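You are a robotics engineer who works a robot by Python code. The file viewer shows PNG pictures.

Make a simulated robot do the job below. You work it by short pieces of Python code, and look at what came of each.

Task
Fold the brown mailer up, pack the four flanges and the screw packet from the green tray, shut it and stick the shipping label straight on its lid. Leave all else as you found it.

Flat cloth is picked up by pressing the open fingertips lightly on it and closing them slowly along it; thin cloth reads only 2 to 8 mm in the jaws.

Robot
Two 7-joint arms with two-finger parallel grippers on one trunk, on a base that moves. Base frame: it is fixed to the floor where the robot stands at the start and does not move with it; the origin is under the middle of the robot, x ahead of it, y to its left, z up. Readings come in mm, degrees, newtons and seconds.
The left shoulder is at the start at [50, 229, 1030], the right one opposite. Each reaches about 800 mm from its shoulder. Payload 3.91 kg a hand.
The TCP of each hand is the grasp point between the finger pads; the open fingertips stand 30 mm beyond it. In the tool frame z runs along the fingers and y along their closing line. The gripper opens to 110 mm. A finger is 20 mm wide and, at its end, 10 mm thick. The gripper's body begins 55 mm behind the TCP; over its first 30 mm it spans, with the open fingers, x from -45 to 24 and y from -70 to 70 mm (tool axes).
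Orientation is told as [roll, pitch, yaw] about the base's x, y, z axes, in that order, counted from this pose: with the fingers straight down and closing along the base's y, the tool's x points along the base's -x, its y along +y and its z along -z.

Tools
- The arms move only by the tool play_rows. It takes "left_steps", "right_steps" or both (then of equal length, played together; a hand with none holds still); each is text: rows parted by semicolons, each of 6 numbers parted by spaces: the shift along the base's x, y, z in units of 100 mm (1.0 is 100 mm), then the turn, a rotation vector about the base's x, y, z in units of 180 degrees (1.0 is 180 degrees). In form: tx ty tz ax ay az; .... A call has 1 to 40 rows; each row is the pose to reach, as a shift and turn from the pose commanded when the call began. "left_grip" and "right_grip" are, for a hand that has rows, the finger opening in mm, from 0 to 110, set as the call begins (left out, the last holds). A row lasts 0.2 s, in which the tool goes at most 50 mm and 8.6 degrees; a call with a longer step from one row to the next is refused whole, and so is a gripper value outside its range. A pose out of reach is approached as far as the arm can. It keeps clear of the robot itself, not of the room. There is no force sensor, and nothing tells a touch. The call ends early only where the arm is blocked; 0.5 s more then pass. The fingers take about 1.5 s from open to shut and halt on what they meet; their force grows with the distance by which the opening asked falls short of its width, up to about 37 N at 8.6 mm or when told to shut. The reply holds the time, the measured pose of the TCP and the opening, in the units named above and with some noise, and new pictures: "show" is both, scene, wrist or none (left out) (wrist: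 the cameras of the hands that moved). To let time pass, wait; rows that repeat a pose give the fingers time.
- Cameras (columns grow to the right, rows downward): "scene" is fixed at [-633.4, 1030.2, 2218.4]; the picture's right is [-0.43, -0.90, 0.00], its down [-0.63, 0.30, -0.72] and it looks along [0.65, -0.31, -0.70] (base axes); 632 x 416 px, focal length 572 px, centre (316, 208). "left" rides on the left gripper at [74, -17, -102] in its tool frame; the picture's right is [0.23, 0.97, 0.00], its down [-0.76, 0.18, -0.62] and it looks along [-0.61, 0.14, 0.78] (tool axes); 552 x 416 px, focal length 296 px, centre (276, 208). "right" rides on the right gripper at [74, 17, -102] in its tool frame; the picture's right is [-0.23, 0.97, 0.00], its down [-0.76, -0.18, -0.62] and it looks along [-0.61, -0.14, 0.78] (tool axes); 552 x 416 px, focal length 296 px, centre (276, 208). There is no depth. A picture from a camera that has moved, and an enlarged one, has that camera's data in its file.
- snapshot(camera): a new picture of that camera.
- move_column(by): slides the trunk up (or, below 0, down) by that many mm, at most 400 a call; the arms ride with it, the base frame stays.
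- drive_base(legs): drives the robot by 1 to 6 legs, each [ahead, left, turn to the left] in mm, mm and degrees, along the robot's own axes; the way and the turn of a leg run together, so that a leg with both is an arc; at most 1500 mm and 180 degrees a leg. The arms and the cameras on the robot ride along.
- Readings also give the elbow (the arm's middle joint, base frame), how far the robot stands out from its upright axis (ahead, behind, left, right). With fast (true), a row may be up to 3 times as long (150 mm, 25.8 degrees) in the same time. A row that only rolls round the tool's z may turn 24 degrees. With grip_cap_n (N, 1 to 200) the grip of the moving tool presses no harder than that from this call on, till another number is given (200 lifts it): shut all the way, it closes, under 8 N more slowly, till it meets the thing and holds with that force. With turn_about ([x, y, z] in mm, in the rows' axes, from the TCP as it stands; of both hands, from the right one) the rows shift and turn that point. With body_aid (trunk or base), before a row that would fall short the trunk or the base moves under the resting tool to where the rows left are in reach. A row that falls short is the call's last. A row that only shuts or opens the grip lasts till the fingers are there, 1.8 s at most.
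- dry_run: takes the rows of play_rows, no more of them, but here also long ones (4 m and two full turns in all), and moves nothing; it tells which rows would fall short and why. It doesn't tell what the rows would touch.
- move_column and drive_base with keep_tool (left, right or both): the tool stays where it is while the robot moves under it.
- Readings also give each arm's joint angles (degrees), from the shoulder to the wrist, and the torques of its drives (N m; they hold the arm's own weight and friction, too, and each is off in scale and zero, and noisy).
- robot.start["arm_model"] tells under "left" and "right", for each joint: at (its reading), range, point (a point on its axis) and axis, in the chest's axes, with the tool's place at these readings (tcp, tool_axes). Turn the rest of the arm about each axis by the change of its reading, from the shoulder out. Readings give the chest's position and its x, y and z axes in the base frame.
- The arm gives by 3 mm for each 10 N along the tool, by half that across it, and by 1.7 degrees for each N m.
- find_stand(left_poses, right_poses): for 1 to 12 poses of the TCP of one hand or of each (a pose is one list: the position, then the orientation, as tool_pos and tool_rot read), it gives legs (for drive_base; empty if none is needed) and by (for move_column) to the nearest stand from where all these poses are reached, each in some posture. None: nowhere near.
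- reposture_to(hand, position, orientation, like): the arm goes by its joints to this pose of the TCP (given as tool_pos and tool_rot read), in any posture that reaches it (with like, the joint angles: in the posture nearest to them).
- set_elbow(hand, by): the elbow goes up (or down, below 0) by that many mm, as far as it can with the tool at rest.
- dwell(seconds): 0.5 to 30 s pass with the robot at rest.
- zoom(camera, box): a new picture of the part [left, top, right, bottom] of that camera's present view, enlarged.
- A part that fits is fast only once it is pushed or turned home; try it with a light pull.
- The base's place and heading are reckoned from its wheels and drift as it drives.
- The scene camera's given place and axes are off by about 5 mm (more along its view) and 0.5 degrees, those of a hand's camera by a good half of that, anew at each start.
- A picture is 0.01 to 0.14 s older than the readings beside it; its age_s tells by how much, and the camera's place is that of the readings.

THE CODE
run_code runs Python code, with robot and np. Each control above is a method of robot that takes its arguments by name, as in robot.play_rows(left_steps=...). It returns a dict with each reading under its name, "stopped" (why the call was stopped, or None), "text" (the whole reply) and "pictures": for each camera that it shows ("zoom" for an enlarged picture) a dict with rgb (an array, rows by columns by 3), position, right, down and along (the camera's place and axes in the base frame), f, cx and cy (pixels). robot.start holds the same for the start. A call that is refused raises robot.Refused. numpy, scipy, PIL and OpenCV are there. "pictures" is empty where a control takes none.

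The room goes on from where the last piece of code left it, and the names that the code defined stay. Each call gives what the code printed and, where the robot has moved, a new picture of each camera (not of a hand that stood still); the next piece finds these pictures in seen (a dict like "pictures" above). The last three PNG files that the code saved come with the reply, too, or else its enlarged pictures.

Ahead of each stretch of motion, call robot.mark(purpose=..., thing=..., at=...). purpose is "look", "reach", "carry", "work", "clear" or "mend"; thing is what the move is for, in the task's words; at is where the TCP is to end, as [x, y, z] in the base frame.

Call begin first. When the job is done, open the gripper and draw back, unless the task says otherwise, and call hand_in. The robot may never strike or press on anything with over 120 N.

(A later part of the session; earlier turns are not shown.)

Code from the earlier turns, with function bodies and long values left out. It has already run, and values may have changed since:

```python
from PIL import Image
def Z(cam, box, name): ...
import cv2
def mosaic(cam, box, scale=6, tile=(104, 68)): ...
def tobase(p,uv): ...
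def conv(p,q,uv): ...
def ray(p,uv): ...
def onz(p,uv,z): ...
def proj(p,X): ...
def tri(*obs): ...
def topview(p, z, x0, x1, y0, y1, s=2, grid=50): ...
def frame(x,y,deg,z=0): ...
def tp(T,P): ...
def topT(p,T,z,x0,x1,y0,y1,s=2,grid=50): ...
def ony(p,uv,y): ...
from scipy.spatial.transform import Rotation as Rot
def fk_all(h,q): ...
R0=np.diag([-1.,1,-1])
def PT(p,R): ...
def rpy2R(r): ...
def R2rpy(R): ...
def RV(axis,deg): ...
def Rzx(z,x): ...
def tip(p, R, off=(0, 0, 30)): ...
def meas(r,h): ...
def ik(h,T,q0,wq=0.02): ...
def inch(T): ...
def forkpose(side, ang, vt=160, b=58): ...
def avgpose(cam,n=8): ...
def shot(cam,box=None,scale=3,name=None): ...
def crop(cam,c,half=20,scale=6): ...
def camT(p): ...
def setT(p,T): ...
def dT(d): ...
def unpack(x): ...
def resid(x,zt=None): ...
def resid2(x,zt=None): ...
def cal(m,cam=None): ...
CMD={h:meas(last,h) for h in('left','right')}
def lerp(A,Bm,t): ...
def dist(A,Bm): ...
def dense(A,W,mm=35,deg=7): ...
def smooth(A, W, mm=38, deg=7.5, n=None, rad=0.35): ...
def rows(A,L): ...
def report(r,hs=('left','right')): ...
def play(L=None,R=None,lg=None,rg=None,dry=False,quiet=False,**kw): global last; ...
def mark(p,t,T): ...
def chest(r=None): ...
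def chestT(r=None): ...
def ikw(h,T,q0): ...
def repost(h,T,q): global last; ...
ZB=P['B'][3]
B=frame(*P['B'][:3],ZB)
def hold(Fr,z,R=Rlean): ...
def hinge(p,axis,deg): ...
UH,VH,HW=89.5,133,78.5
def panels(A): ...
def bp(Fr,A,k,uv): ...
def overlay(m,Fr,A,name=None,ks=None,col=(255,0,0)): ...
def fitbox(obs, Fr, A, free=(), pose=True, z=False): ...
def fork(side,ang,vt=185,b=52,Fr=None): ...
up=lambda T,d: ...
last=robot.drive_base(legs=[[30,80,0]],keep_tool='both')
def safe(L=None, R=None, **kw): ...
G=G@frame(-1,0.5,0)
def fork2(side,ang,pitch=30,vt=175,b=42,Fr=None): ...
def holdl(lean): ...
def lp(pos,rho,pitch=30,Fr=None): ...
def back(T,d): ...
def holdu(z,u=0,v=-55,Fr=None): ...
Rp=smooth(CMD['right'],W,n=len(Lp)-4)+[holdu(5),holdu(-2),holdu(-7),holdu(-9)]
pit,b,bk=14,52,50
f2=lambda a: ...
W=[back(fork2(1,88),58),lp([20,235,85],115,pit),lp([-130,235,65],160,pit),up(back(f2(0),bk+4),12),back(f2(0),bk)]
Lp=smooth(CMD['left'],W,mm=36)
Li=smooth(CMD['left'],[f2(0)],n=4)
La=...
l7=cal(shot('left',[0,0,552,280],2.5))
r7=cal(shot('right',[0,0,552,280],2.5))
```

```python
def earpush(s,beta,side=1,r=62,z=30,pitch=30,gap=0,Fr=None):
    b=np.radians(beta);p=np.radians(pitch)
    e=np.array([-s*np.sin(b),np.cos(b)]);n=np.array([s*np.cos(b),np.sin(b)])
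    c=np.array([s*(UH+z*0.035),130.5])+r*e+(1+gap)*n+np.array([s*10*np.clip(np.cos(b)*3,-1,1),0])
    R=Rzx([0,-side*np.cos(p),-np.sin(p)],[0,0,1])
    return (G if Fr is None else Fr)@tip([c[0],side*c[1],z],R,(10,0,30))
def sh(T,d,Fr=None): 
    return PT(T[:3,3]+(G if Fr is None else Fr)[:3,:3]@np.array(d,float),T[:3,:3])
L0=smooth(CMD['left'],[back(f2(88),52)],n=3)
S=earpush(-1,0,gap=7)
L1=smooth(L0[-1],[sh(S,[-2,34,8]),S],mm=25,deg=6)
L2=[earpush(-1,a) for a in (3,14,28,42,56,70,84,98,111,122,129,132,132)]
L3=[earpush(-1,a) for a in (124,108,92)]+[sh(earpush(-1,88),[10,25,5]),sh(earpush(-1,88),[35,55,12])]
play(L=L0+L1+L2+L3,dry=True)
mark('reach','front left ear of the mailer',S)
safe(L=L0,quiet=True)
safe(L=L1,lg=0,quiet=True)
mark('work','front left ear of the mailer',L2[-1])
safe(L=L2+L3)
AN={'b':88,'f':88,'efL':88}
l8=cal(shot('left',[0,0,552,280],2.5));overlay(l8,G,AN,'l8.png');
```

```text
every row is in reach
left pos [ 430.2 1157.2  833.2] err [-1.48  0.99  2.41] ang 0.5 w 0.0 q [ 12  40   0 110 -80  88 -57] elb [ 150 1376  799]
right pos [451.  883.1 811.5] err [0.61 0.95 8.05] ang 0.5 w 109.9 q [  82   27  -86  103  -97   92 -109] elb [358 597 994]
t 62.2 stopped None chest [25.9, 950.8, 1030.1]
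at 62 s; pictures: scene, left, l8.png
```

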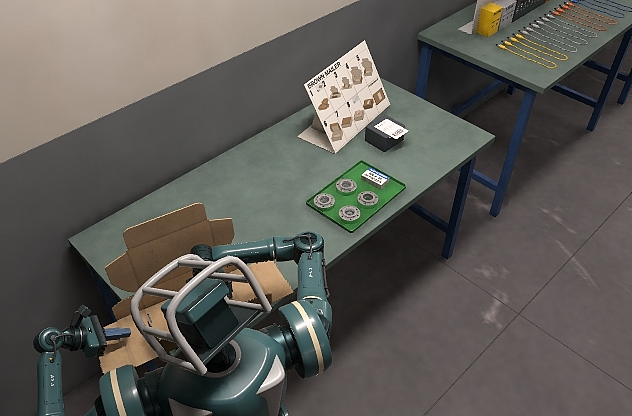

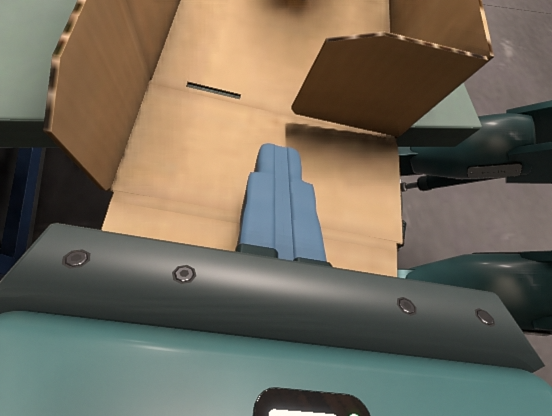

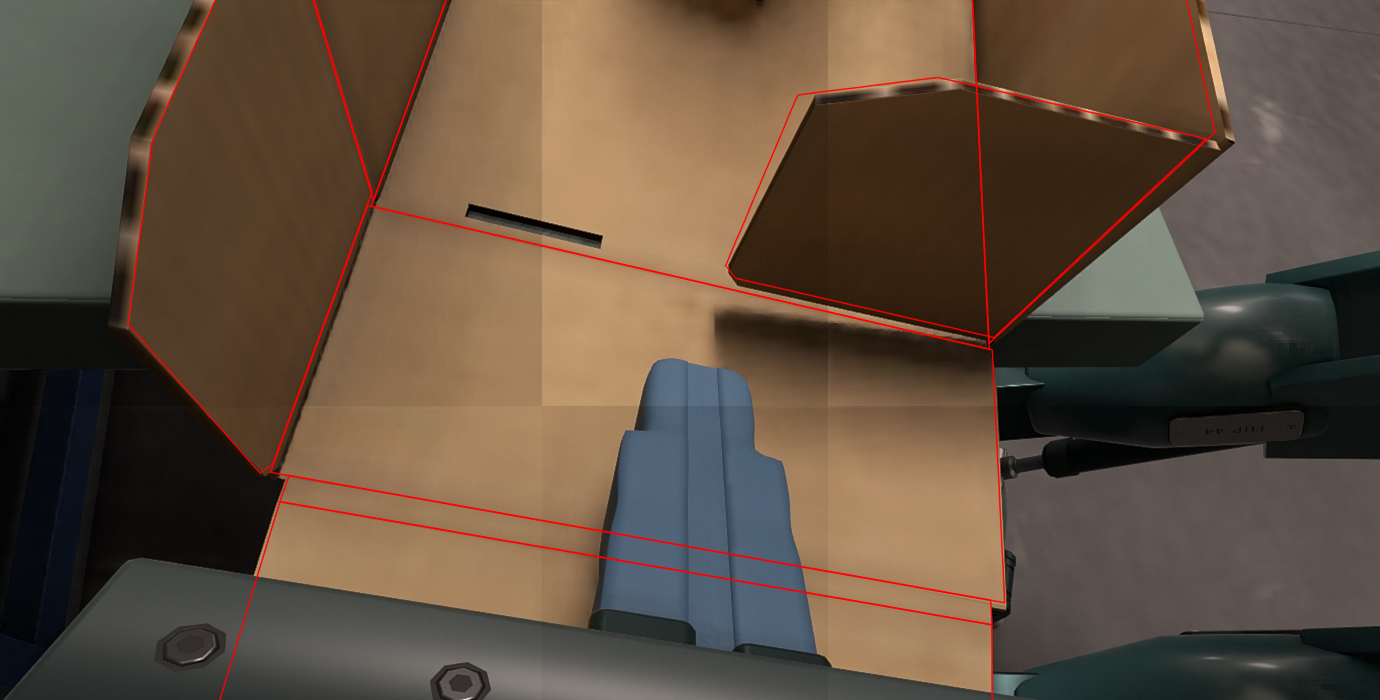

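```python
S=earpush(1,0,gap=7)
L1=smooth(CMD['left'],[sh(S,[-40,40,10]),sh(S,[4,38,6]),S],mm=30,deg=6,rad=0.25)
L2=[earpush(1,a) for a in (3,14,28,42,56,70,84,98,111,122,129,132,132)]
L3=[earpush(1,a) for a in (124,108,92)]+[sh(earpush(1,88),[-8,25,5]),sh(earpush(1,88),[-20,60,12]),sh(earpush(1,88),[-25,85,16])]
print([tp(np.linalg.inv(G),tp(T,[10,0,30])).round(0).tolist() for T in L1])
play(L=L1+L2+L3,dry=True)
mark('work','back left ear of the mailer',L2[-1])
safe(L=L1+L2+L3)
AN={'b':88,'f':87,'efL':88,'ebL':88}
l8=cal(shot('left',[0,0,552,280],2.5));overlay(l8,G,AN,'l8.png');
```

```text
[[16.0, 196.0, 42.0], [37.0, 211.0, 41.0], [58.0, 225.0, 40.0], [82.0, 232.0, 39.0], [107.0, 229.0, 36.0], [110.0, 205.0, 32.0], [109.0, 193.0, 30.0]]
every row is in reach
left pos [ 427.1 1187.1  834.9] err [-1.3   1.06  0.11] ang 0.3 w 0.0 q [ 10  42   4 108 -77  90 -60] elb [ 141 1387  808]
right pos [451.  883.1 811.5] err [0.61 0.95 8.05] ang 0.5 w 109.9 q [  82   27  -86  103  -97   92 -109] elb [358 597 994]
t 68.0 stopped None chest [25.4, 949.4, 1030.3]
at 68 s; pictures: scene, left, l8.png
```

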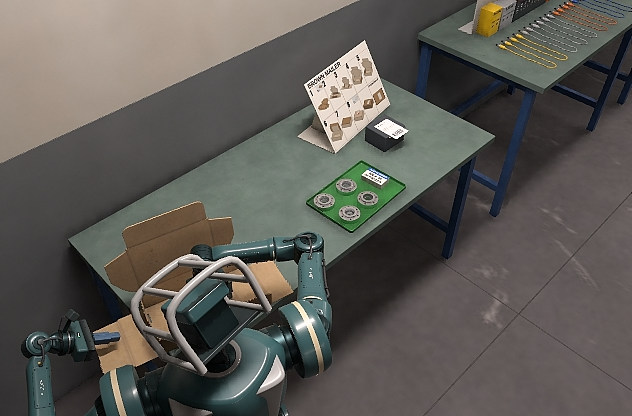

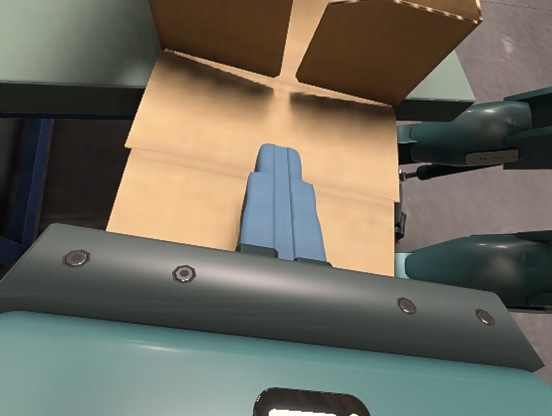

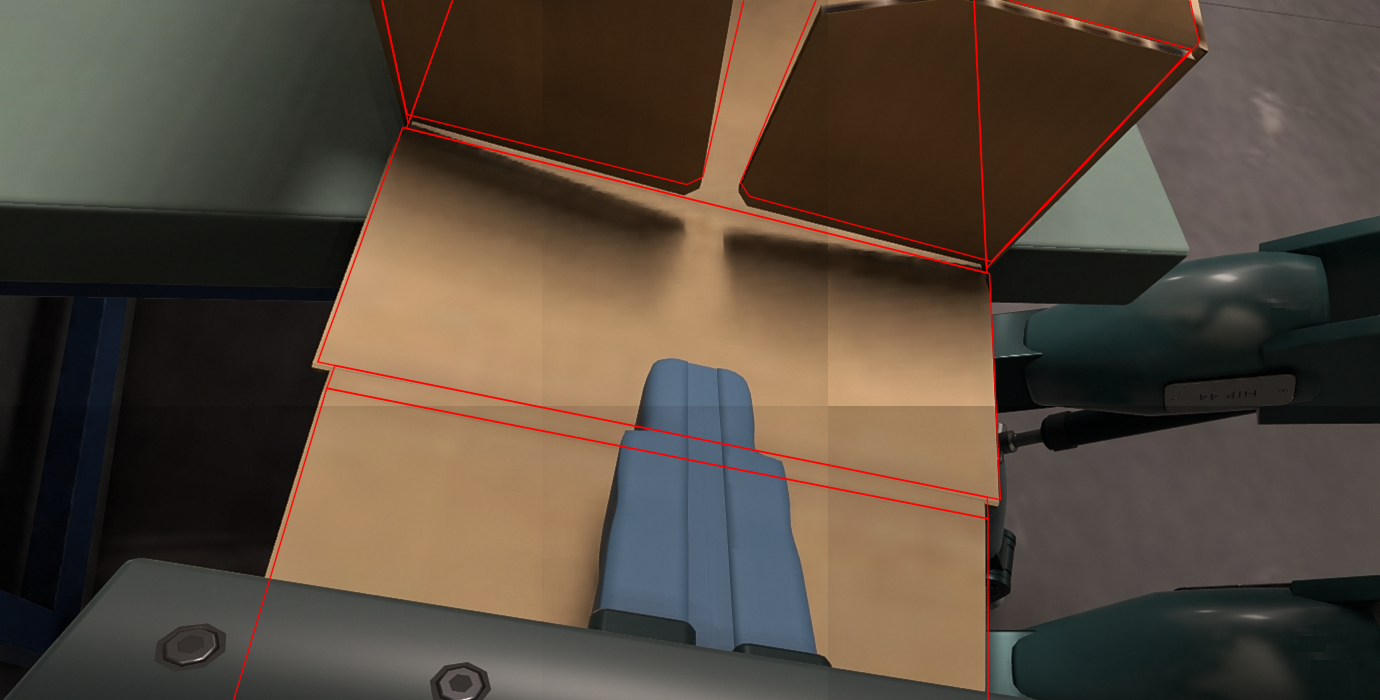

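```python
def sidepose(c,pitch,side=1,off=-10,u=0,Fr=None):
    p=np.radians(pitch);R=Rzx([0,-side*np.cos(p),-np.sin(p)],[-1,0,0])
    return (G if Fr is None else Fr)@tip([u,side*c[0],c[1]],R,(0,side*off,30))
def raise_(th,side=1,rho=133,**k):
    t=np.radians(th);return sidepose((VH+rho*np.cos(t)+np.sin(t),-1+rho*np.sin(t)-np.cos(t)),np.clip(22+th*68/90,22,90),side,**k)
def rollc(psi,r=47.5):
    p=np.radians(psi);S2=np.array([VH,78])+6.5*np.array([-np.sin(p/2),np.cos(p/2)])
    return S2+r*np.array([-np.sin(p),np.cos(p)])+np.array([np.cos(p),np.sin(p)])
def roll(psi,w=0,side=1,r=47.5,**k):
    off=-w/2-10*np.clip((95-psi)/15,0,1)
    return sidepose(rollc(psi,r),90,side,off=off,**k)
Rh=Rot.from_matrix([CMD['left'][:3,:3],raise_(-10)[:3,:3]])
mid=lerp(CMD['left'],raise_(-10),0.75)
W=[tip(tp(G,[0,318,38]),mid[:3,:3]),sidepose((318,-18),22),raise_(-11)]
L1=smooth(CMD['left'],W,mm=30,deg=8,rad=0.25)
L2=[raise_(a) for a in (-5,3,12,22,32,42,52,62,72,81,90)]+[roll(a) for a in (14,28,40,50)]
print(np.array([tp(np.linalg.inv(G),tp(T,[0,0,30])).round(0) for T in L1]).T)
play(L=L1+L2+[roll(90,66),roll(125,50),roll(180,8)],dry=True)
mark('reach','left side wall of the mailer',L1[-1])
safe(L=L1,quiet=True)
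mark('work','left side wall of the mailer',L2[-1])
safe(L=L2)
AN={'b':88,'f':87,'efL':89,'ebL':89,'sL':90,'pL':25,'iL':25}
l9=cal(shot('left',[0,0,552,280],2.5));overlay(l9,G,AN,'l9.png');
s9=cal(shot('scene',[40,180,240,400],4));overlay(s9,G,AN,'s9.png');
```

```text
[[  4.   4.   4.   3.   3.   2.   1.   1.   0.   0.   0.   0.   0.   0.]
 [229. 240. 251. 263. 274. 285. 296. 307. 317. 319. 321. 311. 282. 267.]
 [ 37.  37.  37.  37.  38.  38.  38.  38.  36.  15.  -8. -29. -34. -37.]]
every row is in reach
left pos [ 436.2 1042.9  927. ] err [-0.24  1.85 -0.64] ang 0.4 w 0.0 q [ 88  30 -71 108 -86 108 -97] elb [ 357 1313 1024]
right pos [451.  883.1 811.5] err [0.61 0.95 8.05] ang 0.5 w 109.9 q [  83   27  -86  103  -96   92 -109] elb [357 595 989]
t 74.4 stopped None chest [25.9, 950.2, 1026.8]
at 74 s; pictures: scene, left, l9.png, s9.png
```

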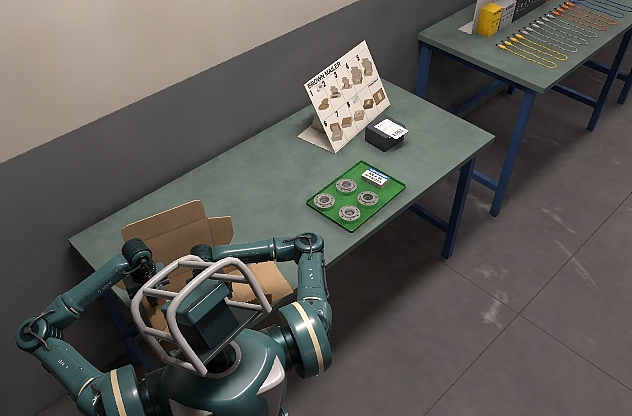

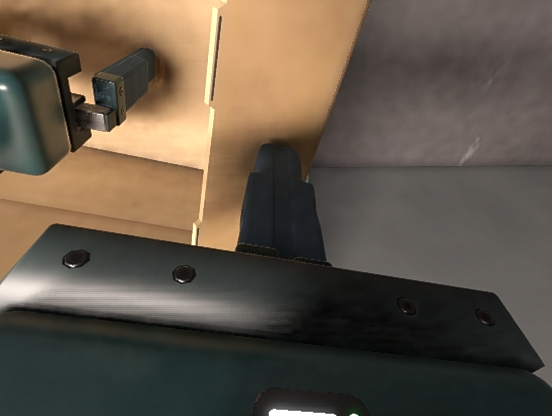

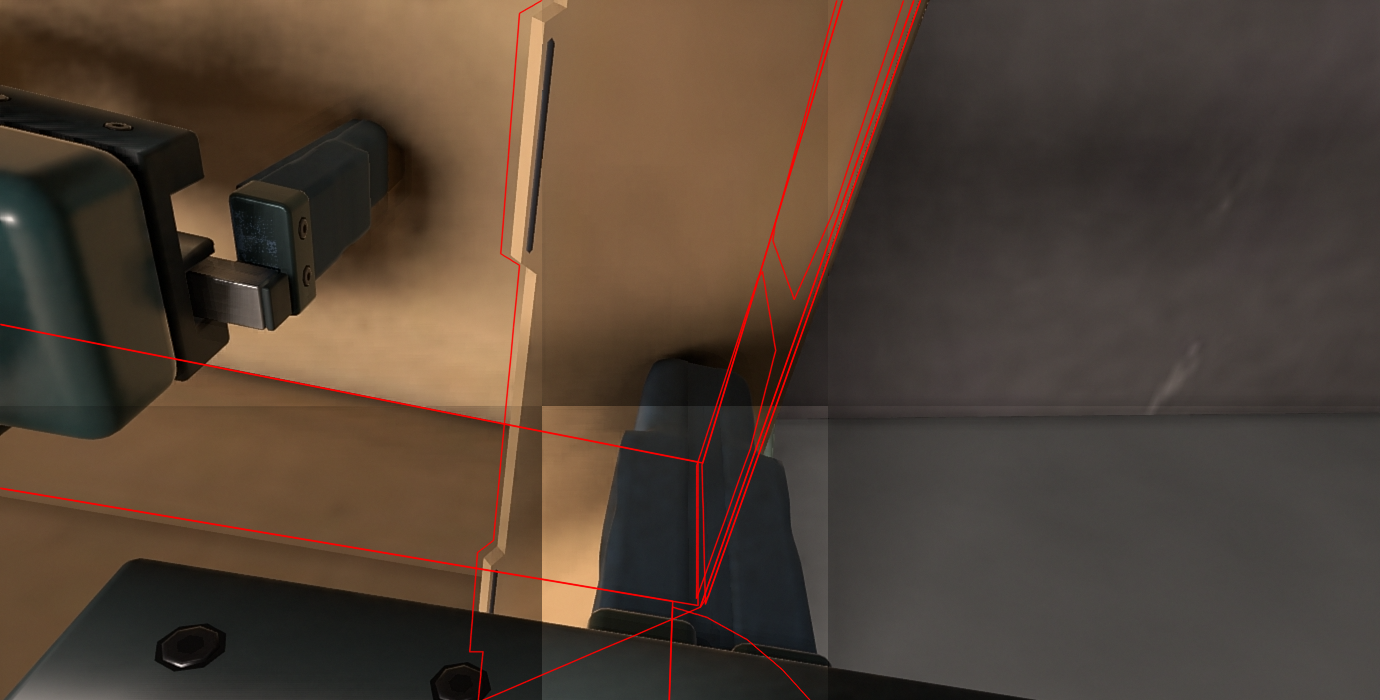

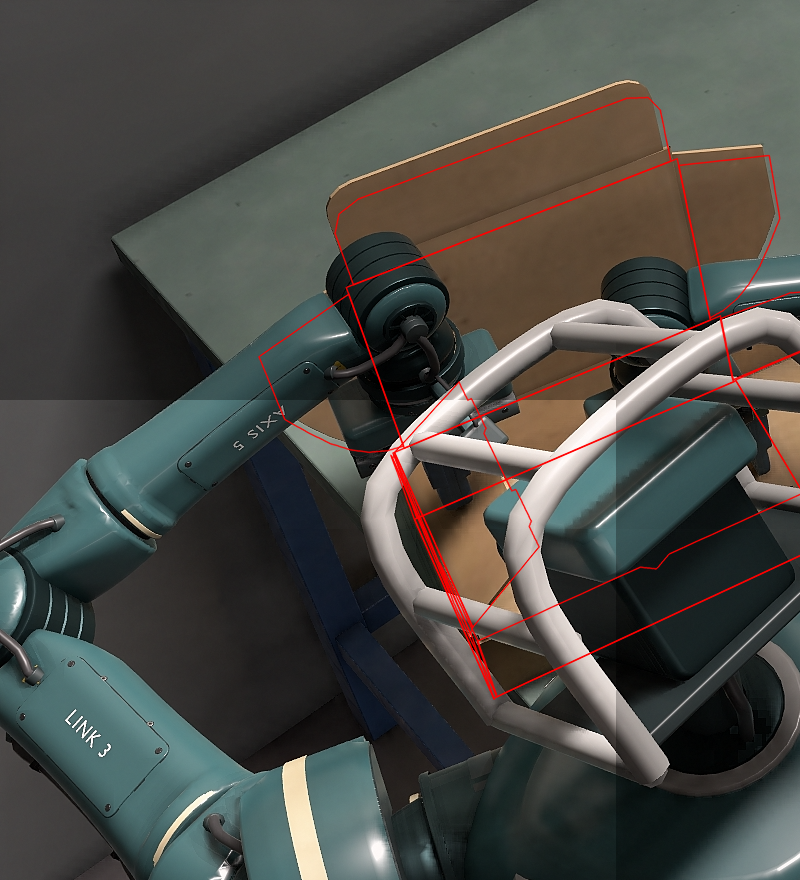

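```python
L1=[roll(p,w) for p,w in ((58,14),(66,29),(74,44),(83,58),(93,64),(104,64),(114,64),(122,64))]
mark('work','left side wall of the mailer',roll(180,8))
safe(L=L1,lg=64)
AN={'b':87,'f':87,'efL':90,'ebL':90,'sL':90,'pL':61,'iL':61}
l9=cal(shot('left',[0,0,552,280],2.5));overlay(l9,G,AN,'l9.png');
r9=cal(shot('right',[0,0,552,280],2.5));overlay(r9,G,AN,'r9.png');
print(rollc(122),rollc(135),rollc(150),rollc(165),rollc(180))
```

```text
left pos [ 434.6 1055.5  870.4] err [-0.61  0.51  1.13] ang 0.4 w 64.0 q [ 87  35 -82 111 -90  97 -99] elb [ 344 1337 1023]
right pos [451.  883.1 811.5] err [0.61 0.95 8.05] ang 0.5 w 109.9 q [  82   27  -86  103  -98   92 -109] elb [358 599 994]
t 76.4 stopped None chest [26.2, 951.0, 1033.9]
[86.5  56.83] [92.7  47.61] [102.11  39.05] [113.3   33.23] [125.5  30.5]
at 76 s; pictures: scene, left, l9.png, r9.png
```

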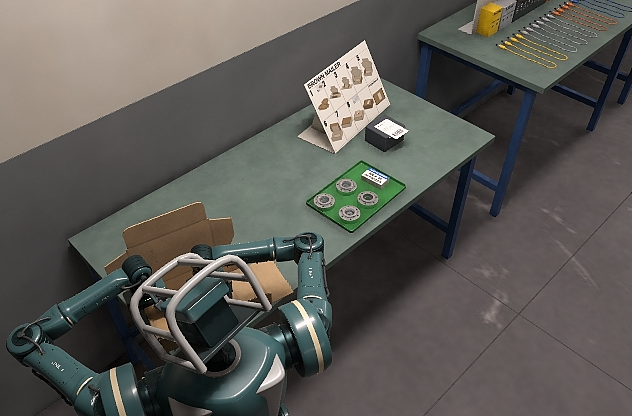

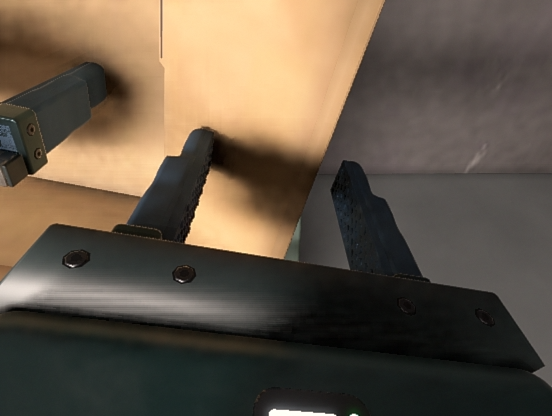

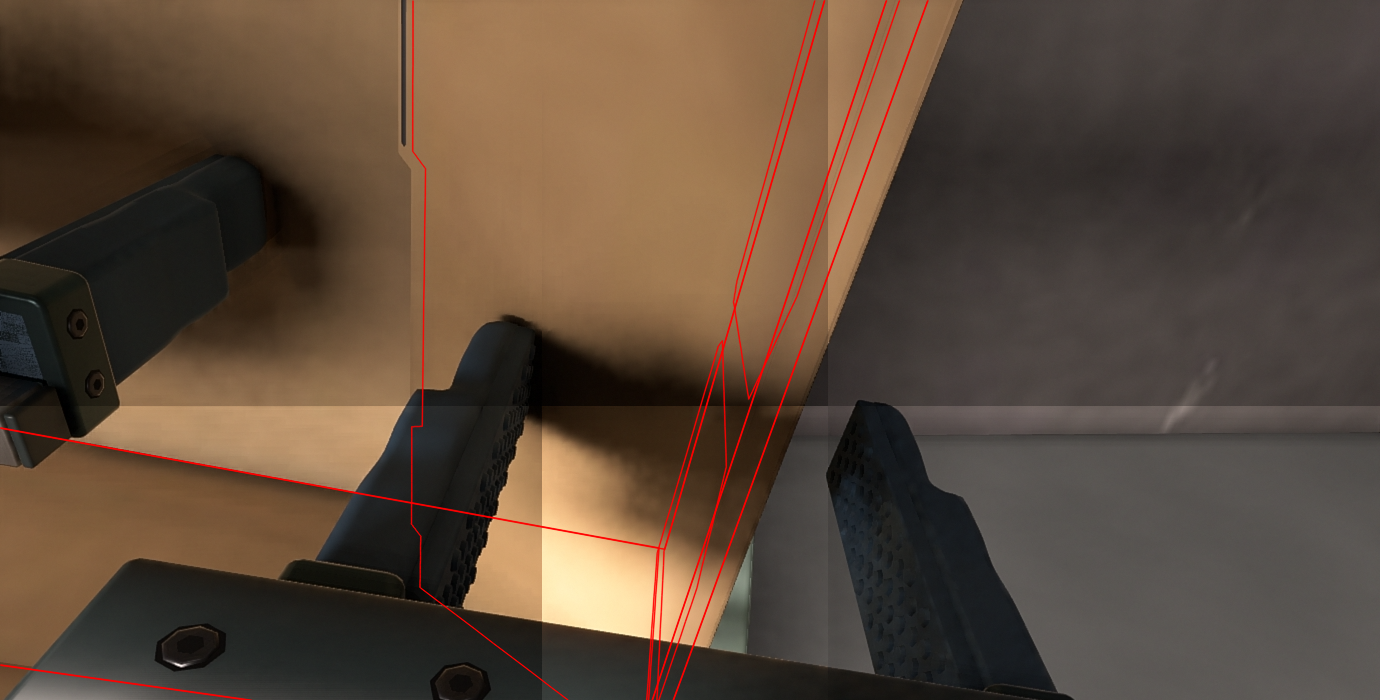

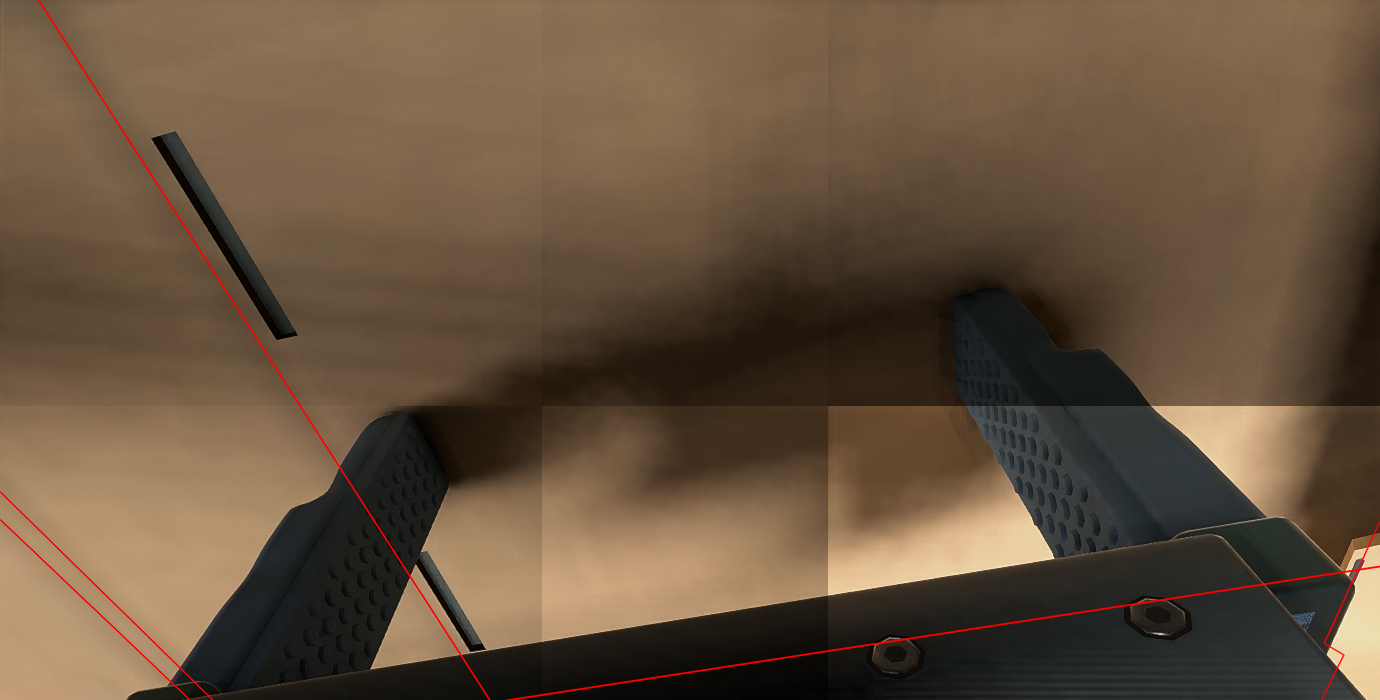

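```python
for psi,wo in ((136,138),(150,137.5),(162,137),(172,136)):
    w=wo-rollc(psi)[0]
    T=roll(psi,w);r=safe(L=[lerp(CMD['left'],T,0.6),T],lg=round(w,1),quiet=True)
    print(psi,round(w,1),r['left_width'],(meas(r,'left')[:3,3]-T[:3,3]))
AN={'b':88,'f':88,'efL':90,'ebL':90,'sL':90,'pL':86,'iL':86}
l9=cal(shot('left',[100,0,500,280],3.4));overlay(l9,G,AN,'l9.png');report(last)
```

```text
136 44.7 45.1 [-0.27  1.47  1.29]
150 35.4 35.5 [-0.5  -0.48  0.11]
162 26.0 24.1 [-0.14 -0.14  1.1 ]
172 17.1 21.3 [ 0.47 -1.51  3.7 ]
left pos [ 434.9 1062.4  847.7] err [ 0.47 -1.51  3.7 ] ang 1.1 w 21.3 q [  84   37  -83  112  -92   94 -100] elb [ 340 1349 1010]
right pos [450.9 883.1 811.5] err [0.51 0.95 8.05] ang 0.6 w 109.9 q [  82   27  -86  103  -98   92 -109] elb [358 599 994]
t 79.1 stopped None chest [25.8, 950.6, 1034.0]
at 79 s; pictures: scene, left, l9.png
```

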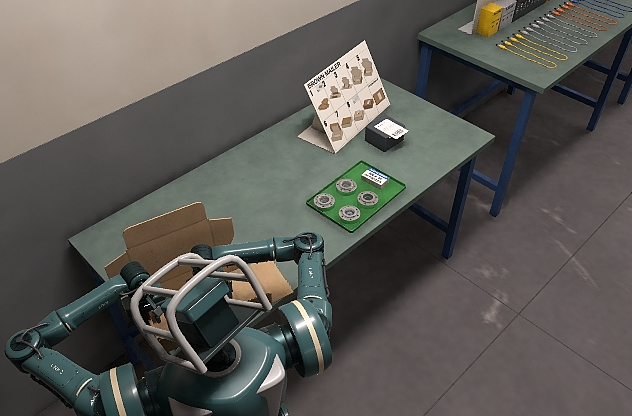

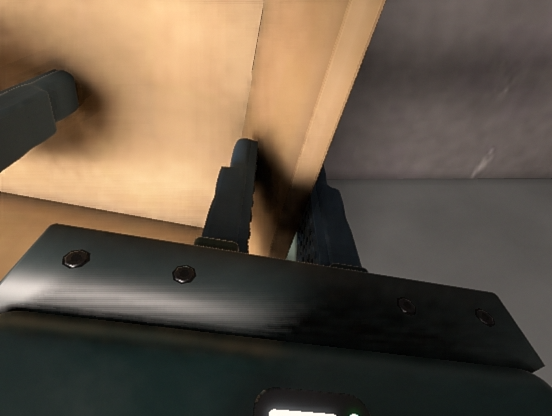

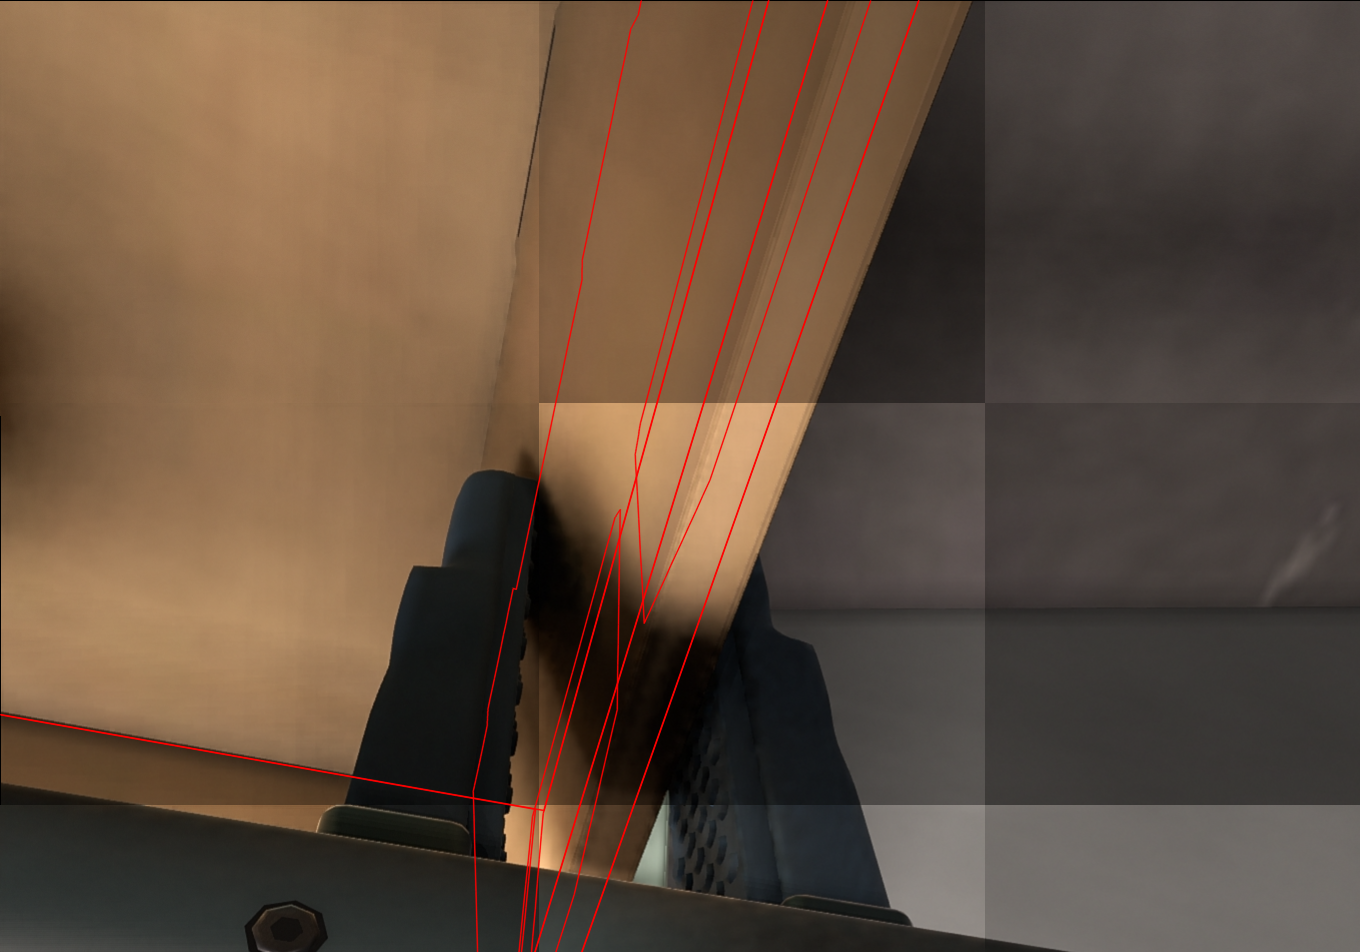

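```python
T=sidepose((130,36.5),90,off=0)
print(tp(np.linalg.inv(G),tp(meas(last,'left'),[0,0,30])))
r=safe(L=[lerp(CMD['left'],T,0.6),T,T,T],lg=5)
print(last['left_joint torques'])
AN={'b':88,'f':88,'efL':90,'ebL':90,'sL':90,'pL':90,'iL':90}
l9=cal(shot('left',[100,0,500,280],3.4));overlay(l9,G,AN,'l9.png');
```

```text
[  0.38 125.39  35.26]
left pos [ 434.4 1064.2  848.2] err [ 0.19 -2.24 -0.75] ang 1.3 w 17.0 q [  84   38  -83  112  -92   94 -101] elb [ 335 1350 1010]
right pos [451.  883.4 811.5] err [0.61 1.25 8.05] ang 0.5 w 109.8 q [  82   27  -86  103  -97   92 -109] elb [357 597 994]
t 80.2 stopped None chest [26.3, 950.7, 1033.9]
[17.1, 1.41, 5.68, 0.16, -0.15, 1.24, 0.1]
at 80 s; pictures: scene, left, l9.png
```

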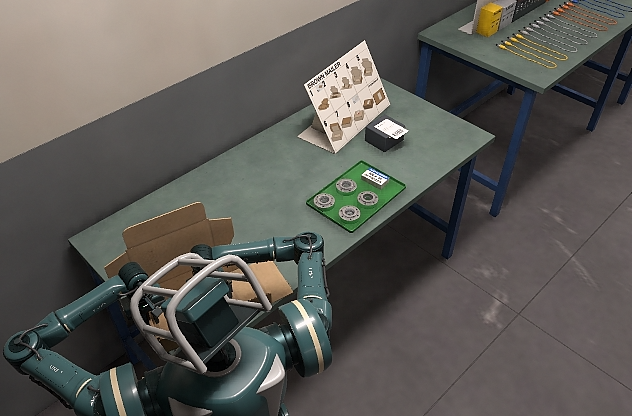

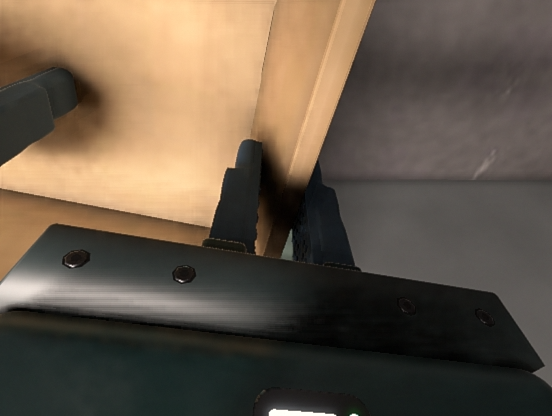

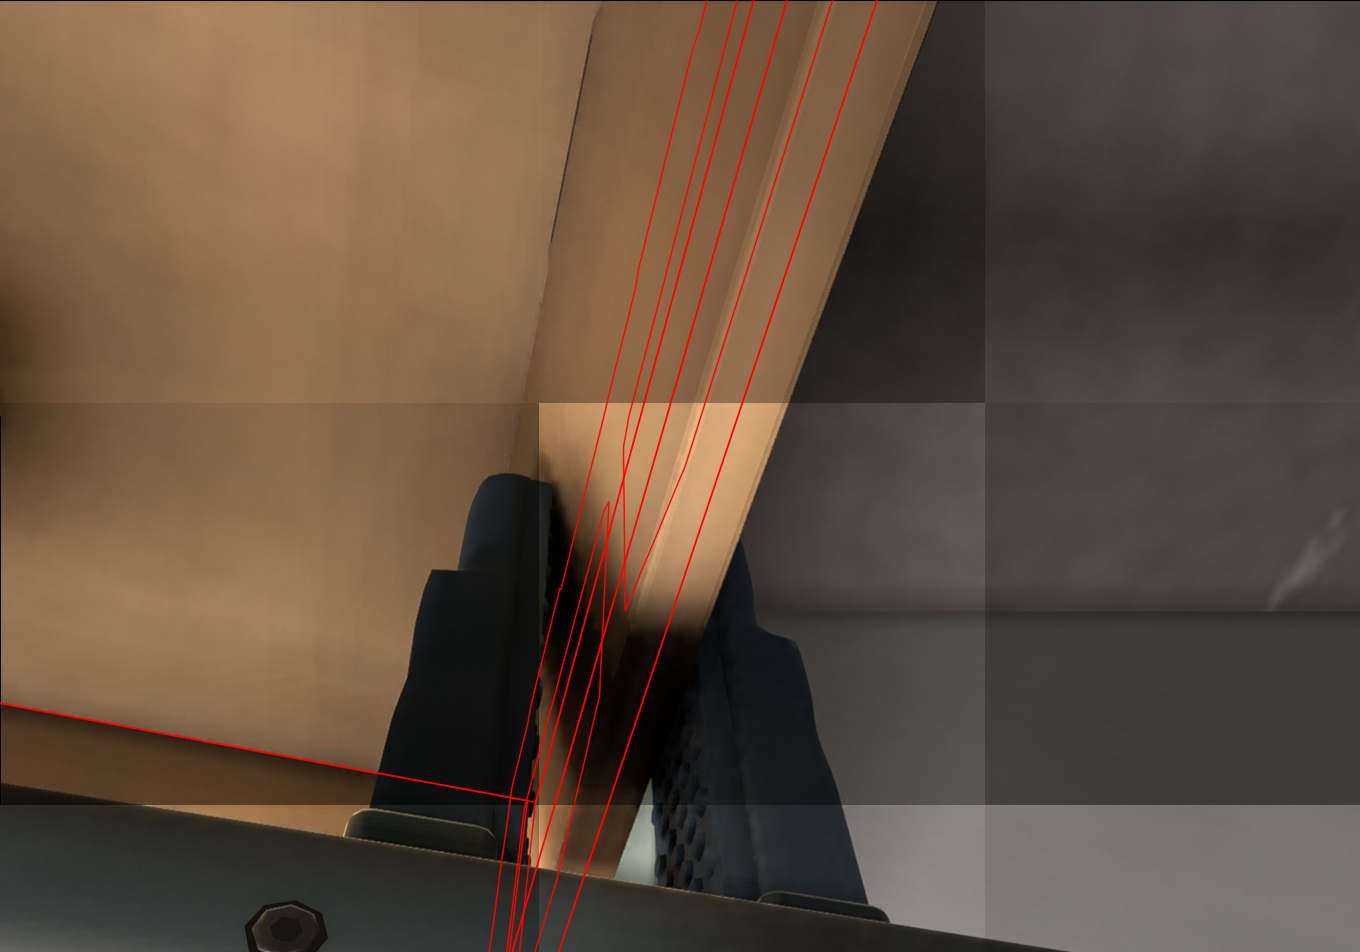

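```python
Gi=np.linalg.inv(G)
for p in [(590,35),(550,245),(515,440)]: print('foot',tp(Gi,onz(l9,p,G[2,3])))
for p in [(935,3),(745,530),(618,870),(845,3),(630,620)]: print('top',tp(Gi,onz(l9,p,G[2,3]+80)))
m=cal(shot('left',[230,0,390,130],6));Image.fromarray(np.clip(m['rgb']*1.3,0,255).astype(np.uint8)).save('z.png')
print(tp(Gi,tp(meas(last,'left'),[[0,-8.5,30],[0,8.5,30],[0,8.5,-15]])))
```

```text
foot [-59.97 111.86   0.  ]
foot [-31.37 111.88   0.  ]
foot [  2.18 112.28   0.  ]
top [-74.83 136.97  80.  ]
top [-30.19 137.18  80.  ]
top [ 21.71 136.85  80.  ]
top [-73.32 130.57  80.  ]
top [-16.89 128.64  80.  ]
[[  0.01 118.57  35.95]
 [  0.08 135.57  35.57]
 [  0.   136.59  80.56]]
at 80 s; pictures: z.png
```

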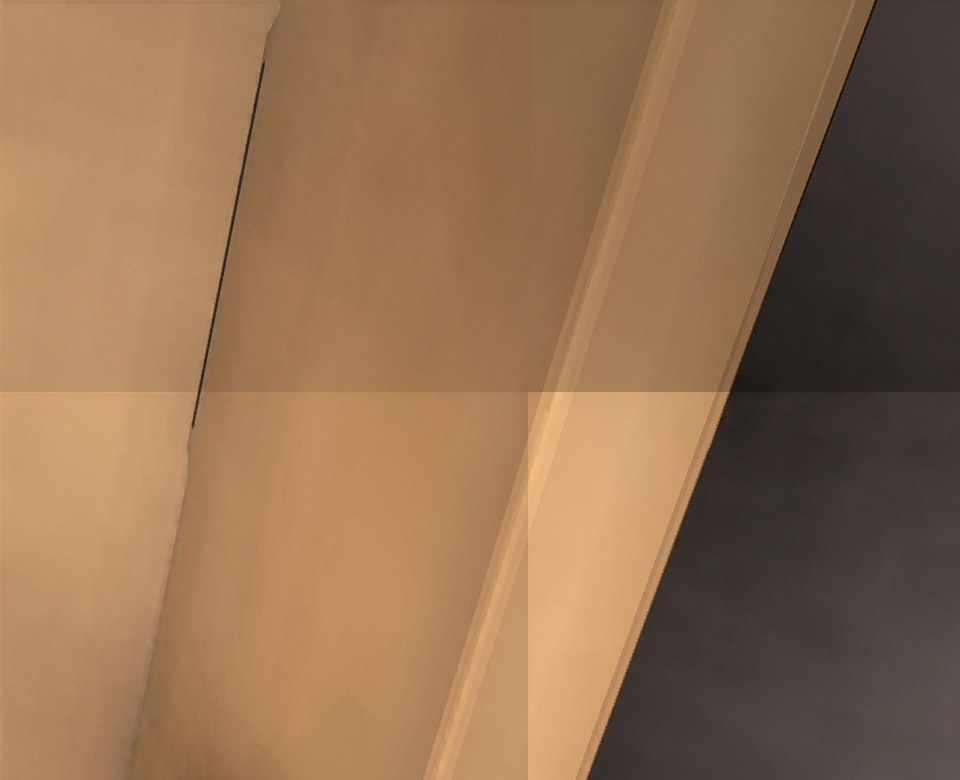

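```python
mark('work','left side wall of the mailer',sidepose((130,7),90,off=0))
r=safe(L=[sidepose((125,35),90,off=0),sidepose((123.5,28),90,off=0),sidepose((123,16),90,off=0),sidepose((123,8),90,off=0)],lg=28)
l9=cal(shot('left',[100,0,500,280],3.4),'left')
r=safe(L=[sidepose((127,8),90,off=0),sidepose((130,8.5),90,off=0),sidepose((130,8.5),90,off=0)],lg=0)
print(last['left_joint torques'])
l10=cal(shot('left',[100,0,500,280],3.4))
Image.fromarray(np.hstack([l9['rgb'][:,300:1000],l10['rgb'][:,300:1000]])).save('z.png')
```

```text
left pos [ 436.2 1060.   819.6] err [ 1.38  0.53 -0.85] ang 0.4 w 27.5 q [  82   36  -85  111  -96   92 -100] elb [ 340 1347 1000]
right pos [451.  883.4 811.5] err [0.61 1.25 8.05] ang 0.5 w 109.8 q [  82   27  -86  103  -97   92 -109] elb [359 596 993]
t 81.6 stopped None chest [26.3, 951.0, 1033.9]
left pos [ 435.3 1066.7  821.1] err [1.09 0.26 0.15] ang 0.2 w 8.7 q [  82   38  -85  112  -96   92 -101] elb [ 336 1351 1001]
right pos [450.9 883.  811.5] err [0.51 0.85 8.05] ang 0.4 w 109.4 q [  82   27  -86  103  -97   92 -109] elb [359 596 993]
t 82.4 stopped None chest [26.3, 951.0, 1033.9]
[16.26, 0.26, 6.56, 1.44, 0.22, -0.04, -0.12]
at 82 s; pictures: scene, left, z.png
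```

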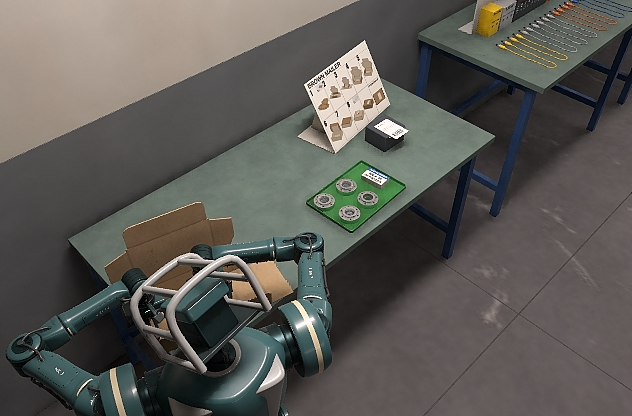

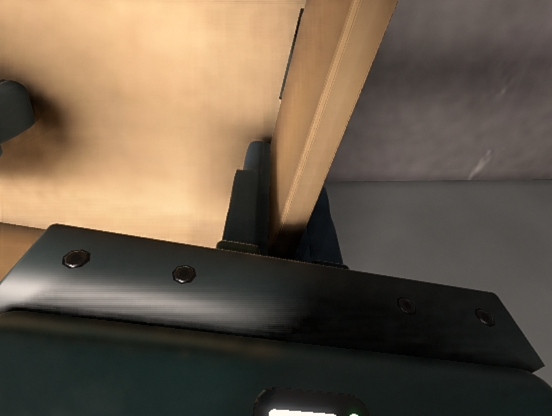

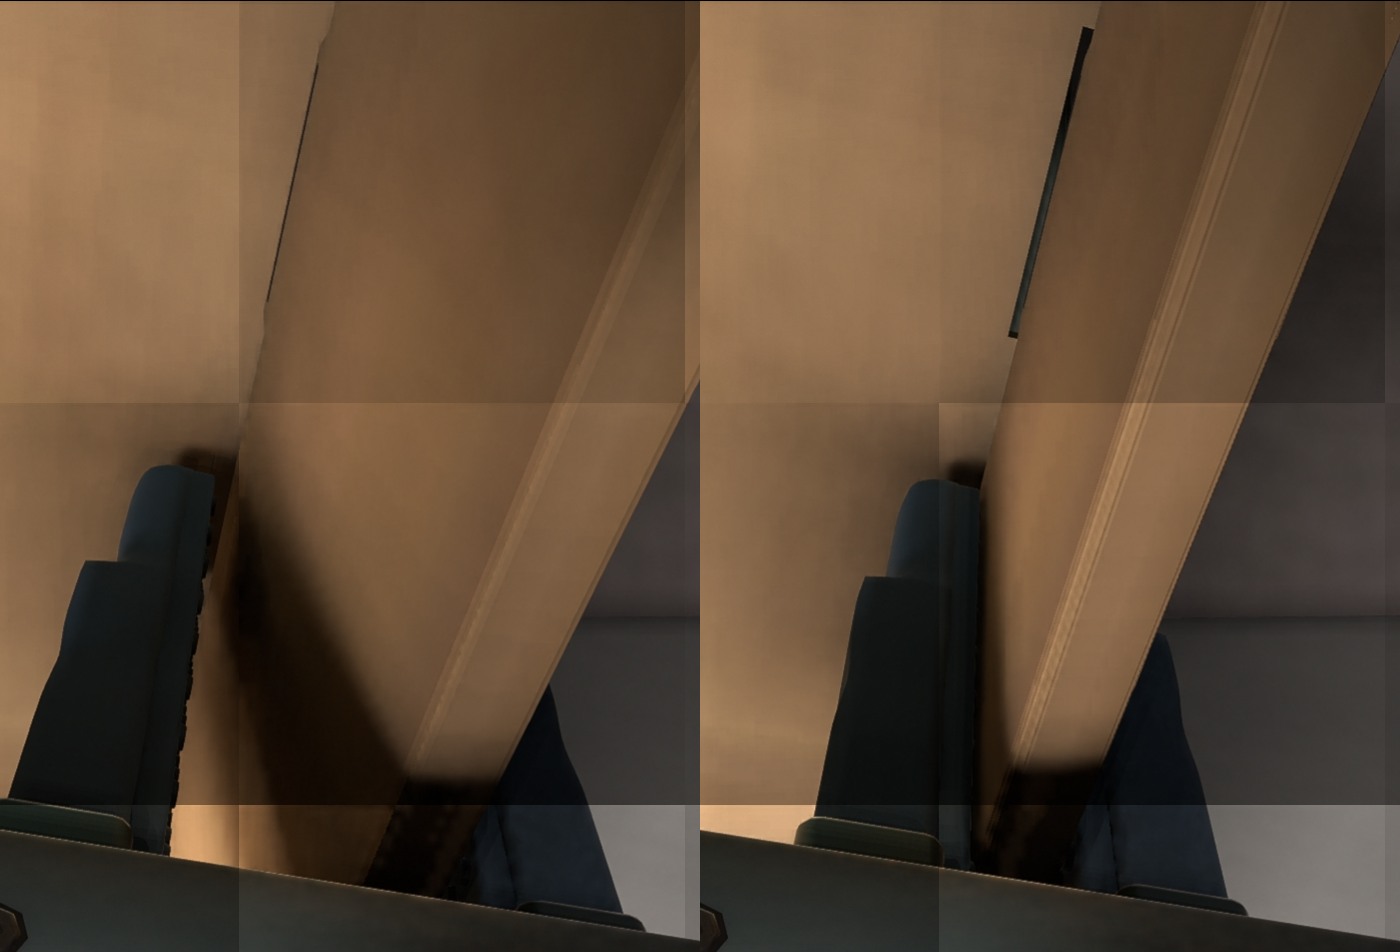

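```python
from matplotlib.path import Path as MPath
```

```text
Traceback (most recent call last):
  File "code42", line 2, in <module>
    from matplotlib.path import Path as MPath
ModuleNotFoundError: No module named 'matplotlib'
at 82 s; pictures: none, as the robot has not moved
```

```python
def hboxes(h,w):
    cy=-19 if h=='left' else 19;Bx={}
    for s,n in((1,'+'),(-1,'-')):
        for nm,x,t,z in(('tip',10,10,(5,30)),('shank',10,14,(-45,5)),('knuckle',12,16,(-62,-45))):
            Bx[nm+n]=((-x,min(s*w/2,s*(w/2+t)),z[0]),(x,max(s*w/2,s*(w/2+t)),z[1]))
    Bx.update(rail=((-24,-60,-85),(24,60,-55)),house=((-30,-58,-112),(30,58,-85)),bump=((-47,-20,-100),(-24,20,-55)),neck=((-34,-34,-150),(34,34,-112)),wrist=((-44,-44,-232),(44,44,-150)),cam=((66,cy-18,-132),(102,cy+18,-95)),arm=((30,min(0,cy)-8,-145),(80,max(0,cy)+8,-120)))
    return Bx
_pc={}
def ppts(k,pl):
    if k not in _pc:
        pl=np.array(pl,np.float32);lo,hi=pl.min(0),pl.max(0)
        g=[(x,y) for x in np.arange(lo[0],hi[0],6) for y in np.arange(lo[1],hi[1],6) if cv2.pointPolygonTest(pl,(float(x),float(y)),False)>0]
        for i in range(len(pl)):
            a,b=pl[i],pl[(i+1)%len(pl)];g+=list(np.linspace(a,b,max(2,int(np.linalg.norm(a-b)/3))))
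        g=np.array(g,float);_pc[k]=np.c_[g,np.zeros(len(g))]
    return _pc[k]
TAB=frame(*tp(B,[-246.5,274.5,0])[:2],7.68+11.3,ZB-2.1)  # table frame: origin front left corner, x inwards, y left
def clear(h,T,w,Fr,A,skip=(),lim=12,table=True):
    Ti=np.linalg.inv(T);out=[];HB=hboxes(h,w)
    for k,(M,pl) in panels(A).items():
        X=tp(Ti@Fr@M,ppts(k,pl))
        for nm,(lo,hi) in HB.items():
            if any(k==a and nm.startswith(b) for a,b in skip):continue
            d=np.linalg.norm(np.maximum(np.maximum(np.array(lo)-X,X-np.array(hi)),0),axis=1).min()
            if d<lim: out.append((round(float(d)),k,nm))
    if table:
        for nm,(lo,hi) in HB.items():
            c=np.array([[x,y,z] for x in np.linspace(lo[0],hi[0],4) for y in np.linspace(lo[1],hi[1],5) for z in np.linspace(lo[2],hi[2],4)])
            X=tp(np.linalg.inv(TAB)@T,c);d=np.linalg.norm(np.maximum(np.maximum(np.array([0,-1600,-90])-X,X-np.array([700,0,0])),0),axis=1).min()
            if d<lim: out.append((round(float(d)),'table',nm))
    return sorted(out)[:4]
def simarm(h,path,r=None):
    q=np.array((r or last)[h+'_joint angles']);o=[]
    for T in path:
        q,e=ikw(h,T,q);o.append((q,e,tp(chestT(),fk_all(h,q)[1][3])))
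    return o
def about(Fr,p,axis,deg): return Fr@hinge(p,axis,deg)@np.linalg.inv(Fr)
Gold=G.copy();G2=about(G,[0,130,0],[0,0,1],-6.5)@G
print('table edge in new frame',tp(np.linalg.inv(G2)@TAB,[[0,0,0],[0,-300,0],[0,-450,0]]))
AN={'b':89,'f':89,'efL':90,'ebL':90,'sL':90,'pL':90,'iL':90}
S=earpush(1,0,side=-1,gap=7,Fr=G2)
Rv=CMD['right']
W=[up(Rv,75),G@tip([-12,-95,112],R0),tip(tp(G2,[5,-205,105]),lerp(Rv,S,0.5)[:3,:3]),tip(tp(G2,[60,-245,60]),lerp(Rv,S,0.9)[:3,:3]),sh(S,[4,-38,6],G2),S]
R1=smooth(Rv,W,mm=36,deg=8,rad=0.25)
for i,T in enumerate(R1): print(i,tp(np.linalg.inv(G2),tp(T,[0,0,30])).round(0),clear('right',T,max(0,110-15*i),G if i<4 else G2,AN))
R2=[earpush(1,a,side=-1,Fr=G2) for a in (3,14,28,42,56,70,84,98,111,122,129,132,132)]
for a,T in zip((3,14,28,42,56,70,84,98,111,122,129,132),R2): print(a,clear('right',T,0,G2,dict(AN,ebR=a),skip=[('ebR','tip'),('ebR','shank')]))
for q,e,el in simarm('right',R1+R2)[::3]: print(q.round(0),round(e,1),tp(np.linalg.inv(TAB),el).round(0))
```

```text
table edge in new frame [[-166.09   76.88   -2.58]
 [ -61.21 -204.19   -2.58]
 [  -8.77 -344.72   -2.58]]
0 [ 21. -54.   9.] [(9, 'base', 'tip+'), (9, 'base', 'tip-'), (11, 'table', 'tip+'), (11, 'table', 'tip-')]
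1 [ 21. -54.  44.] []
2 [ 19. -63.  76.] []
3 [ 15. -86. 102.] []
4 [  12. -108.  111.] []
5 [  10. -123.  109.] []
6 [   9. -139.  108.] []
7 [   7. -155.  107.] []
8 [   6. -170.  106.] [(9, 'dR', 'house')]
9 [   5. -186.  106.] [(8, 'dR', 'house'), (10, 'dR', 'rail')]
10 [   5. -201.  105.] []
11 [  12. -210.   99.] []
12 [  21. -217.   91.] []
13 [  31. -224.   82.] []
14 [  41. -231.   75.] []
15 [  51. -239.   67.] []
16 [  67. -244.   56.] []
17 [  97. -238.   37.] []
18 [ 110. -215.   24.] [(10, 'ebR', 'tip-')]
19 [ 109. -198.   21.] [(4, 'ebR', 'shank-'), (8, 'ebR', 'tip-')]
3 []
14 []
28 []
42 []
56 []
70 []
84 []
98 []
111 []
122 []
129 [(12, 'dR', 'rail')]
132 [(10, 'dR', 'rail')]
[  82.   27.  -85.  103.  -96.   93. -109.] 0.0 [ -52. -427.  218.]
[  91.   32.  -78.  106.  -86.  102. -110.] 0.0 [ -70. -447.  263.]
[  87.   45.  -74.  106.  -75.   99. -105.] 0.0 [-126. -488.  249.]
[  82.   56.  -71.  103.  -65.   95. -100.] 0.0 [-187. -513.  235.]
[ 76.  63. -70.  95. -56.  88. -96.] 0.0 [-224. -522.  223.]
[ 69.  66. -71.  87. -47.  81. -92.] 0.0 [-242. -522.  209.]
[ 64.  57. -72.  75. -42.  72. -88.] 0.0 [-205. -510.  179.]
[ 62.  60. -72.  83. -42.  66. -86.] 0.0 [-222. -514.  180.]
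[ 60.  65. -73.  95. -43.  59. -82.] 0.0 [-246. -518.  185.]
[ 60.  65. -75. 104. -47.  51. -76.] 0.0 [-245. -518.  184.]
[ 62.  60. -76. 104. -50.  49. -72.] 0.0 [-222. -513.  177.]
at 82 s; pictures: none, as the robot has not moved
```

```python
W=[up(Rv,75),G@tip([-20,-95,112],R0),tip(tp(G2,[-8,-205,105]),lerp(Rv,S,0.5)[:3,:3]),tip(tp(G2,[55,-248,62]),lerp(Rv,S,0.9)[:3,:3]),sh(S,[2,-42,8],G2)]
R1=smooth(Rv,W,mm=36,deg=8,rad=0.25)
P0=CMD['left'];rot=lambda a:about(Gold,[0,130,0],[0,0,1],a)@P0
P1=rot(-6.5);P2=up(about(G2,[0,133,0],[1,0,0],2)@P1,-4.5)
L1=[P0]*3+[up(rot(-a),1) for a in(0.5,1.7,3.2,4.8,6,6.5)]+[lerp(P1,P2,0.5),P2]
mark('reach','back right ear of the mailer',R1[-1])
safe(L=L1,R=R1,rg=0)
G=G2
print(last['left_joint torques'])
r9=cal(shot('right',[0,0,552,280],2.5));overlay(r9,G,AN,'r9.png');
s9=cal(shot('scene',[80,170,330,400],4));overlay(s9,G,AN,'s9.png');
```

```text
left pos [ 435.3 1066.5  819.9] err [1.13 1.4  3.58] ang 1.4 w 8.7 q [  82   37  -85  112  -96   93 -107] elb [ 338 1346 1005]
right pos [536.1 669.8 827. ] err [1.62 1.57 0.21] ang 0.3 w 0.3 q [ 65  58 -72  72 -40  75 -90] elb [240 466 965]
t 86.6 stopped None chest [27.0, 951.3, 1035.5]
[11.21, -0.79, 2.7, 1.31, 0.1, 0.03, -0.11]
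at 87 s; pictures: scene, right, left, r9.png, s9.png
```

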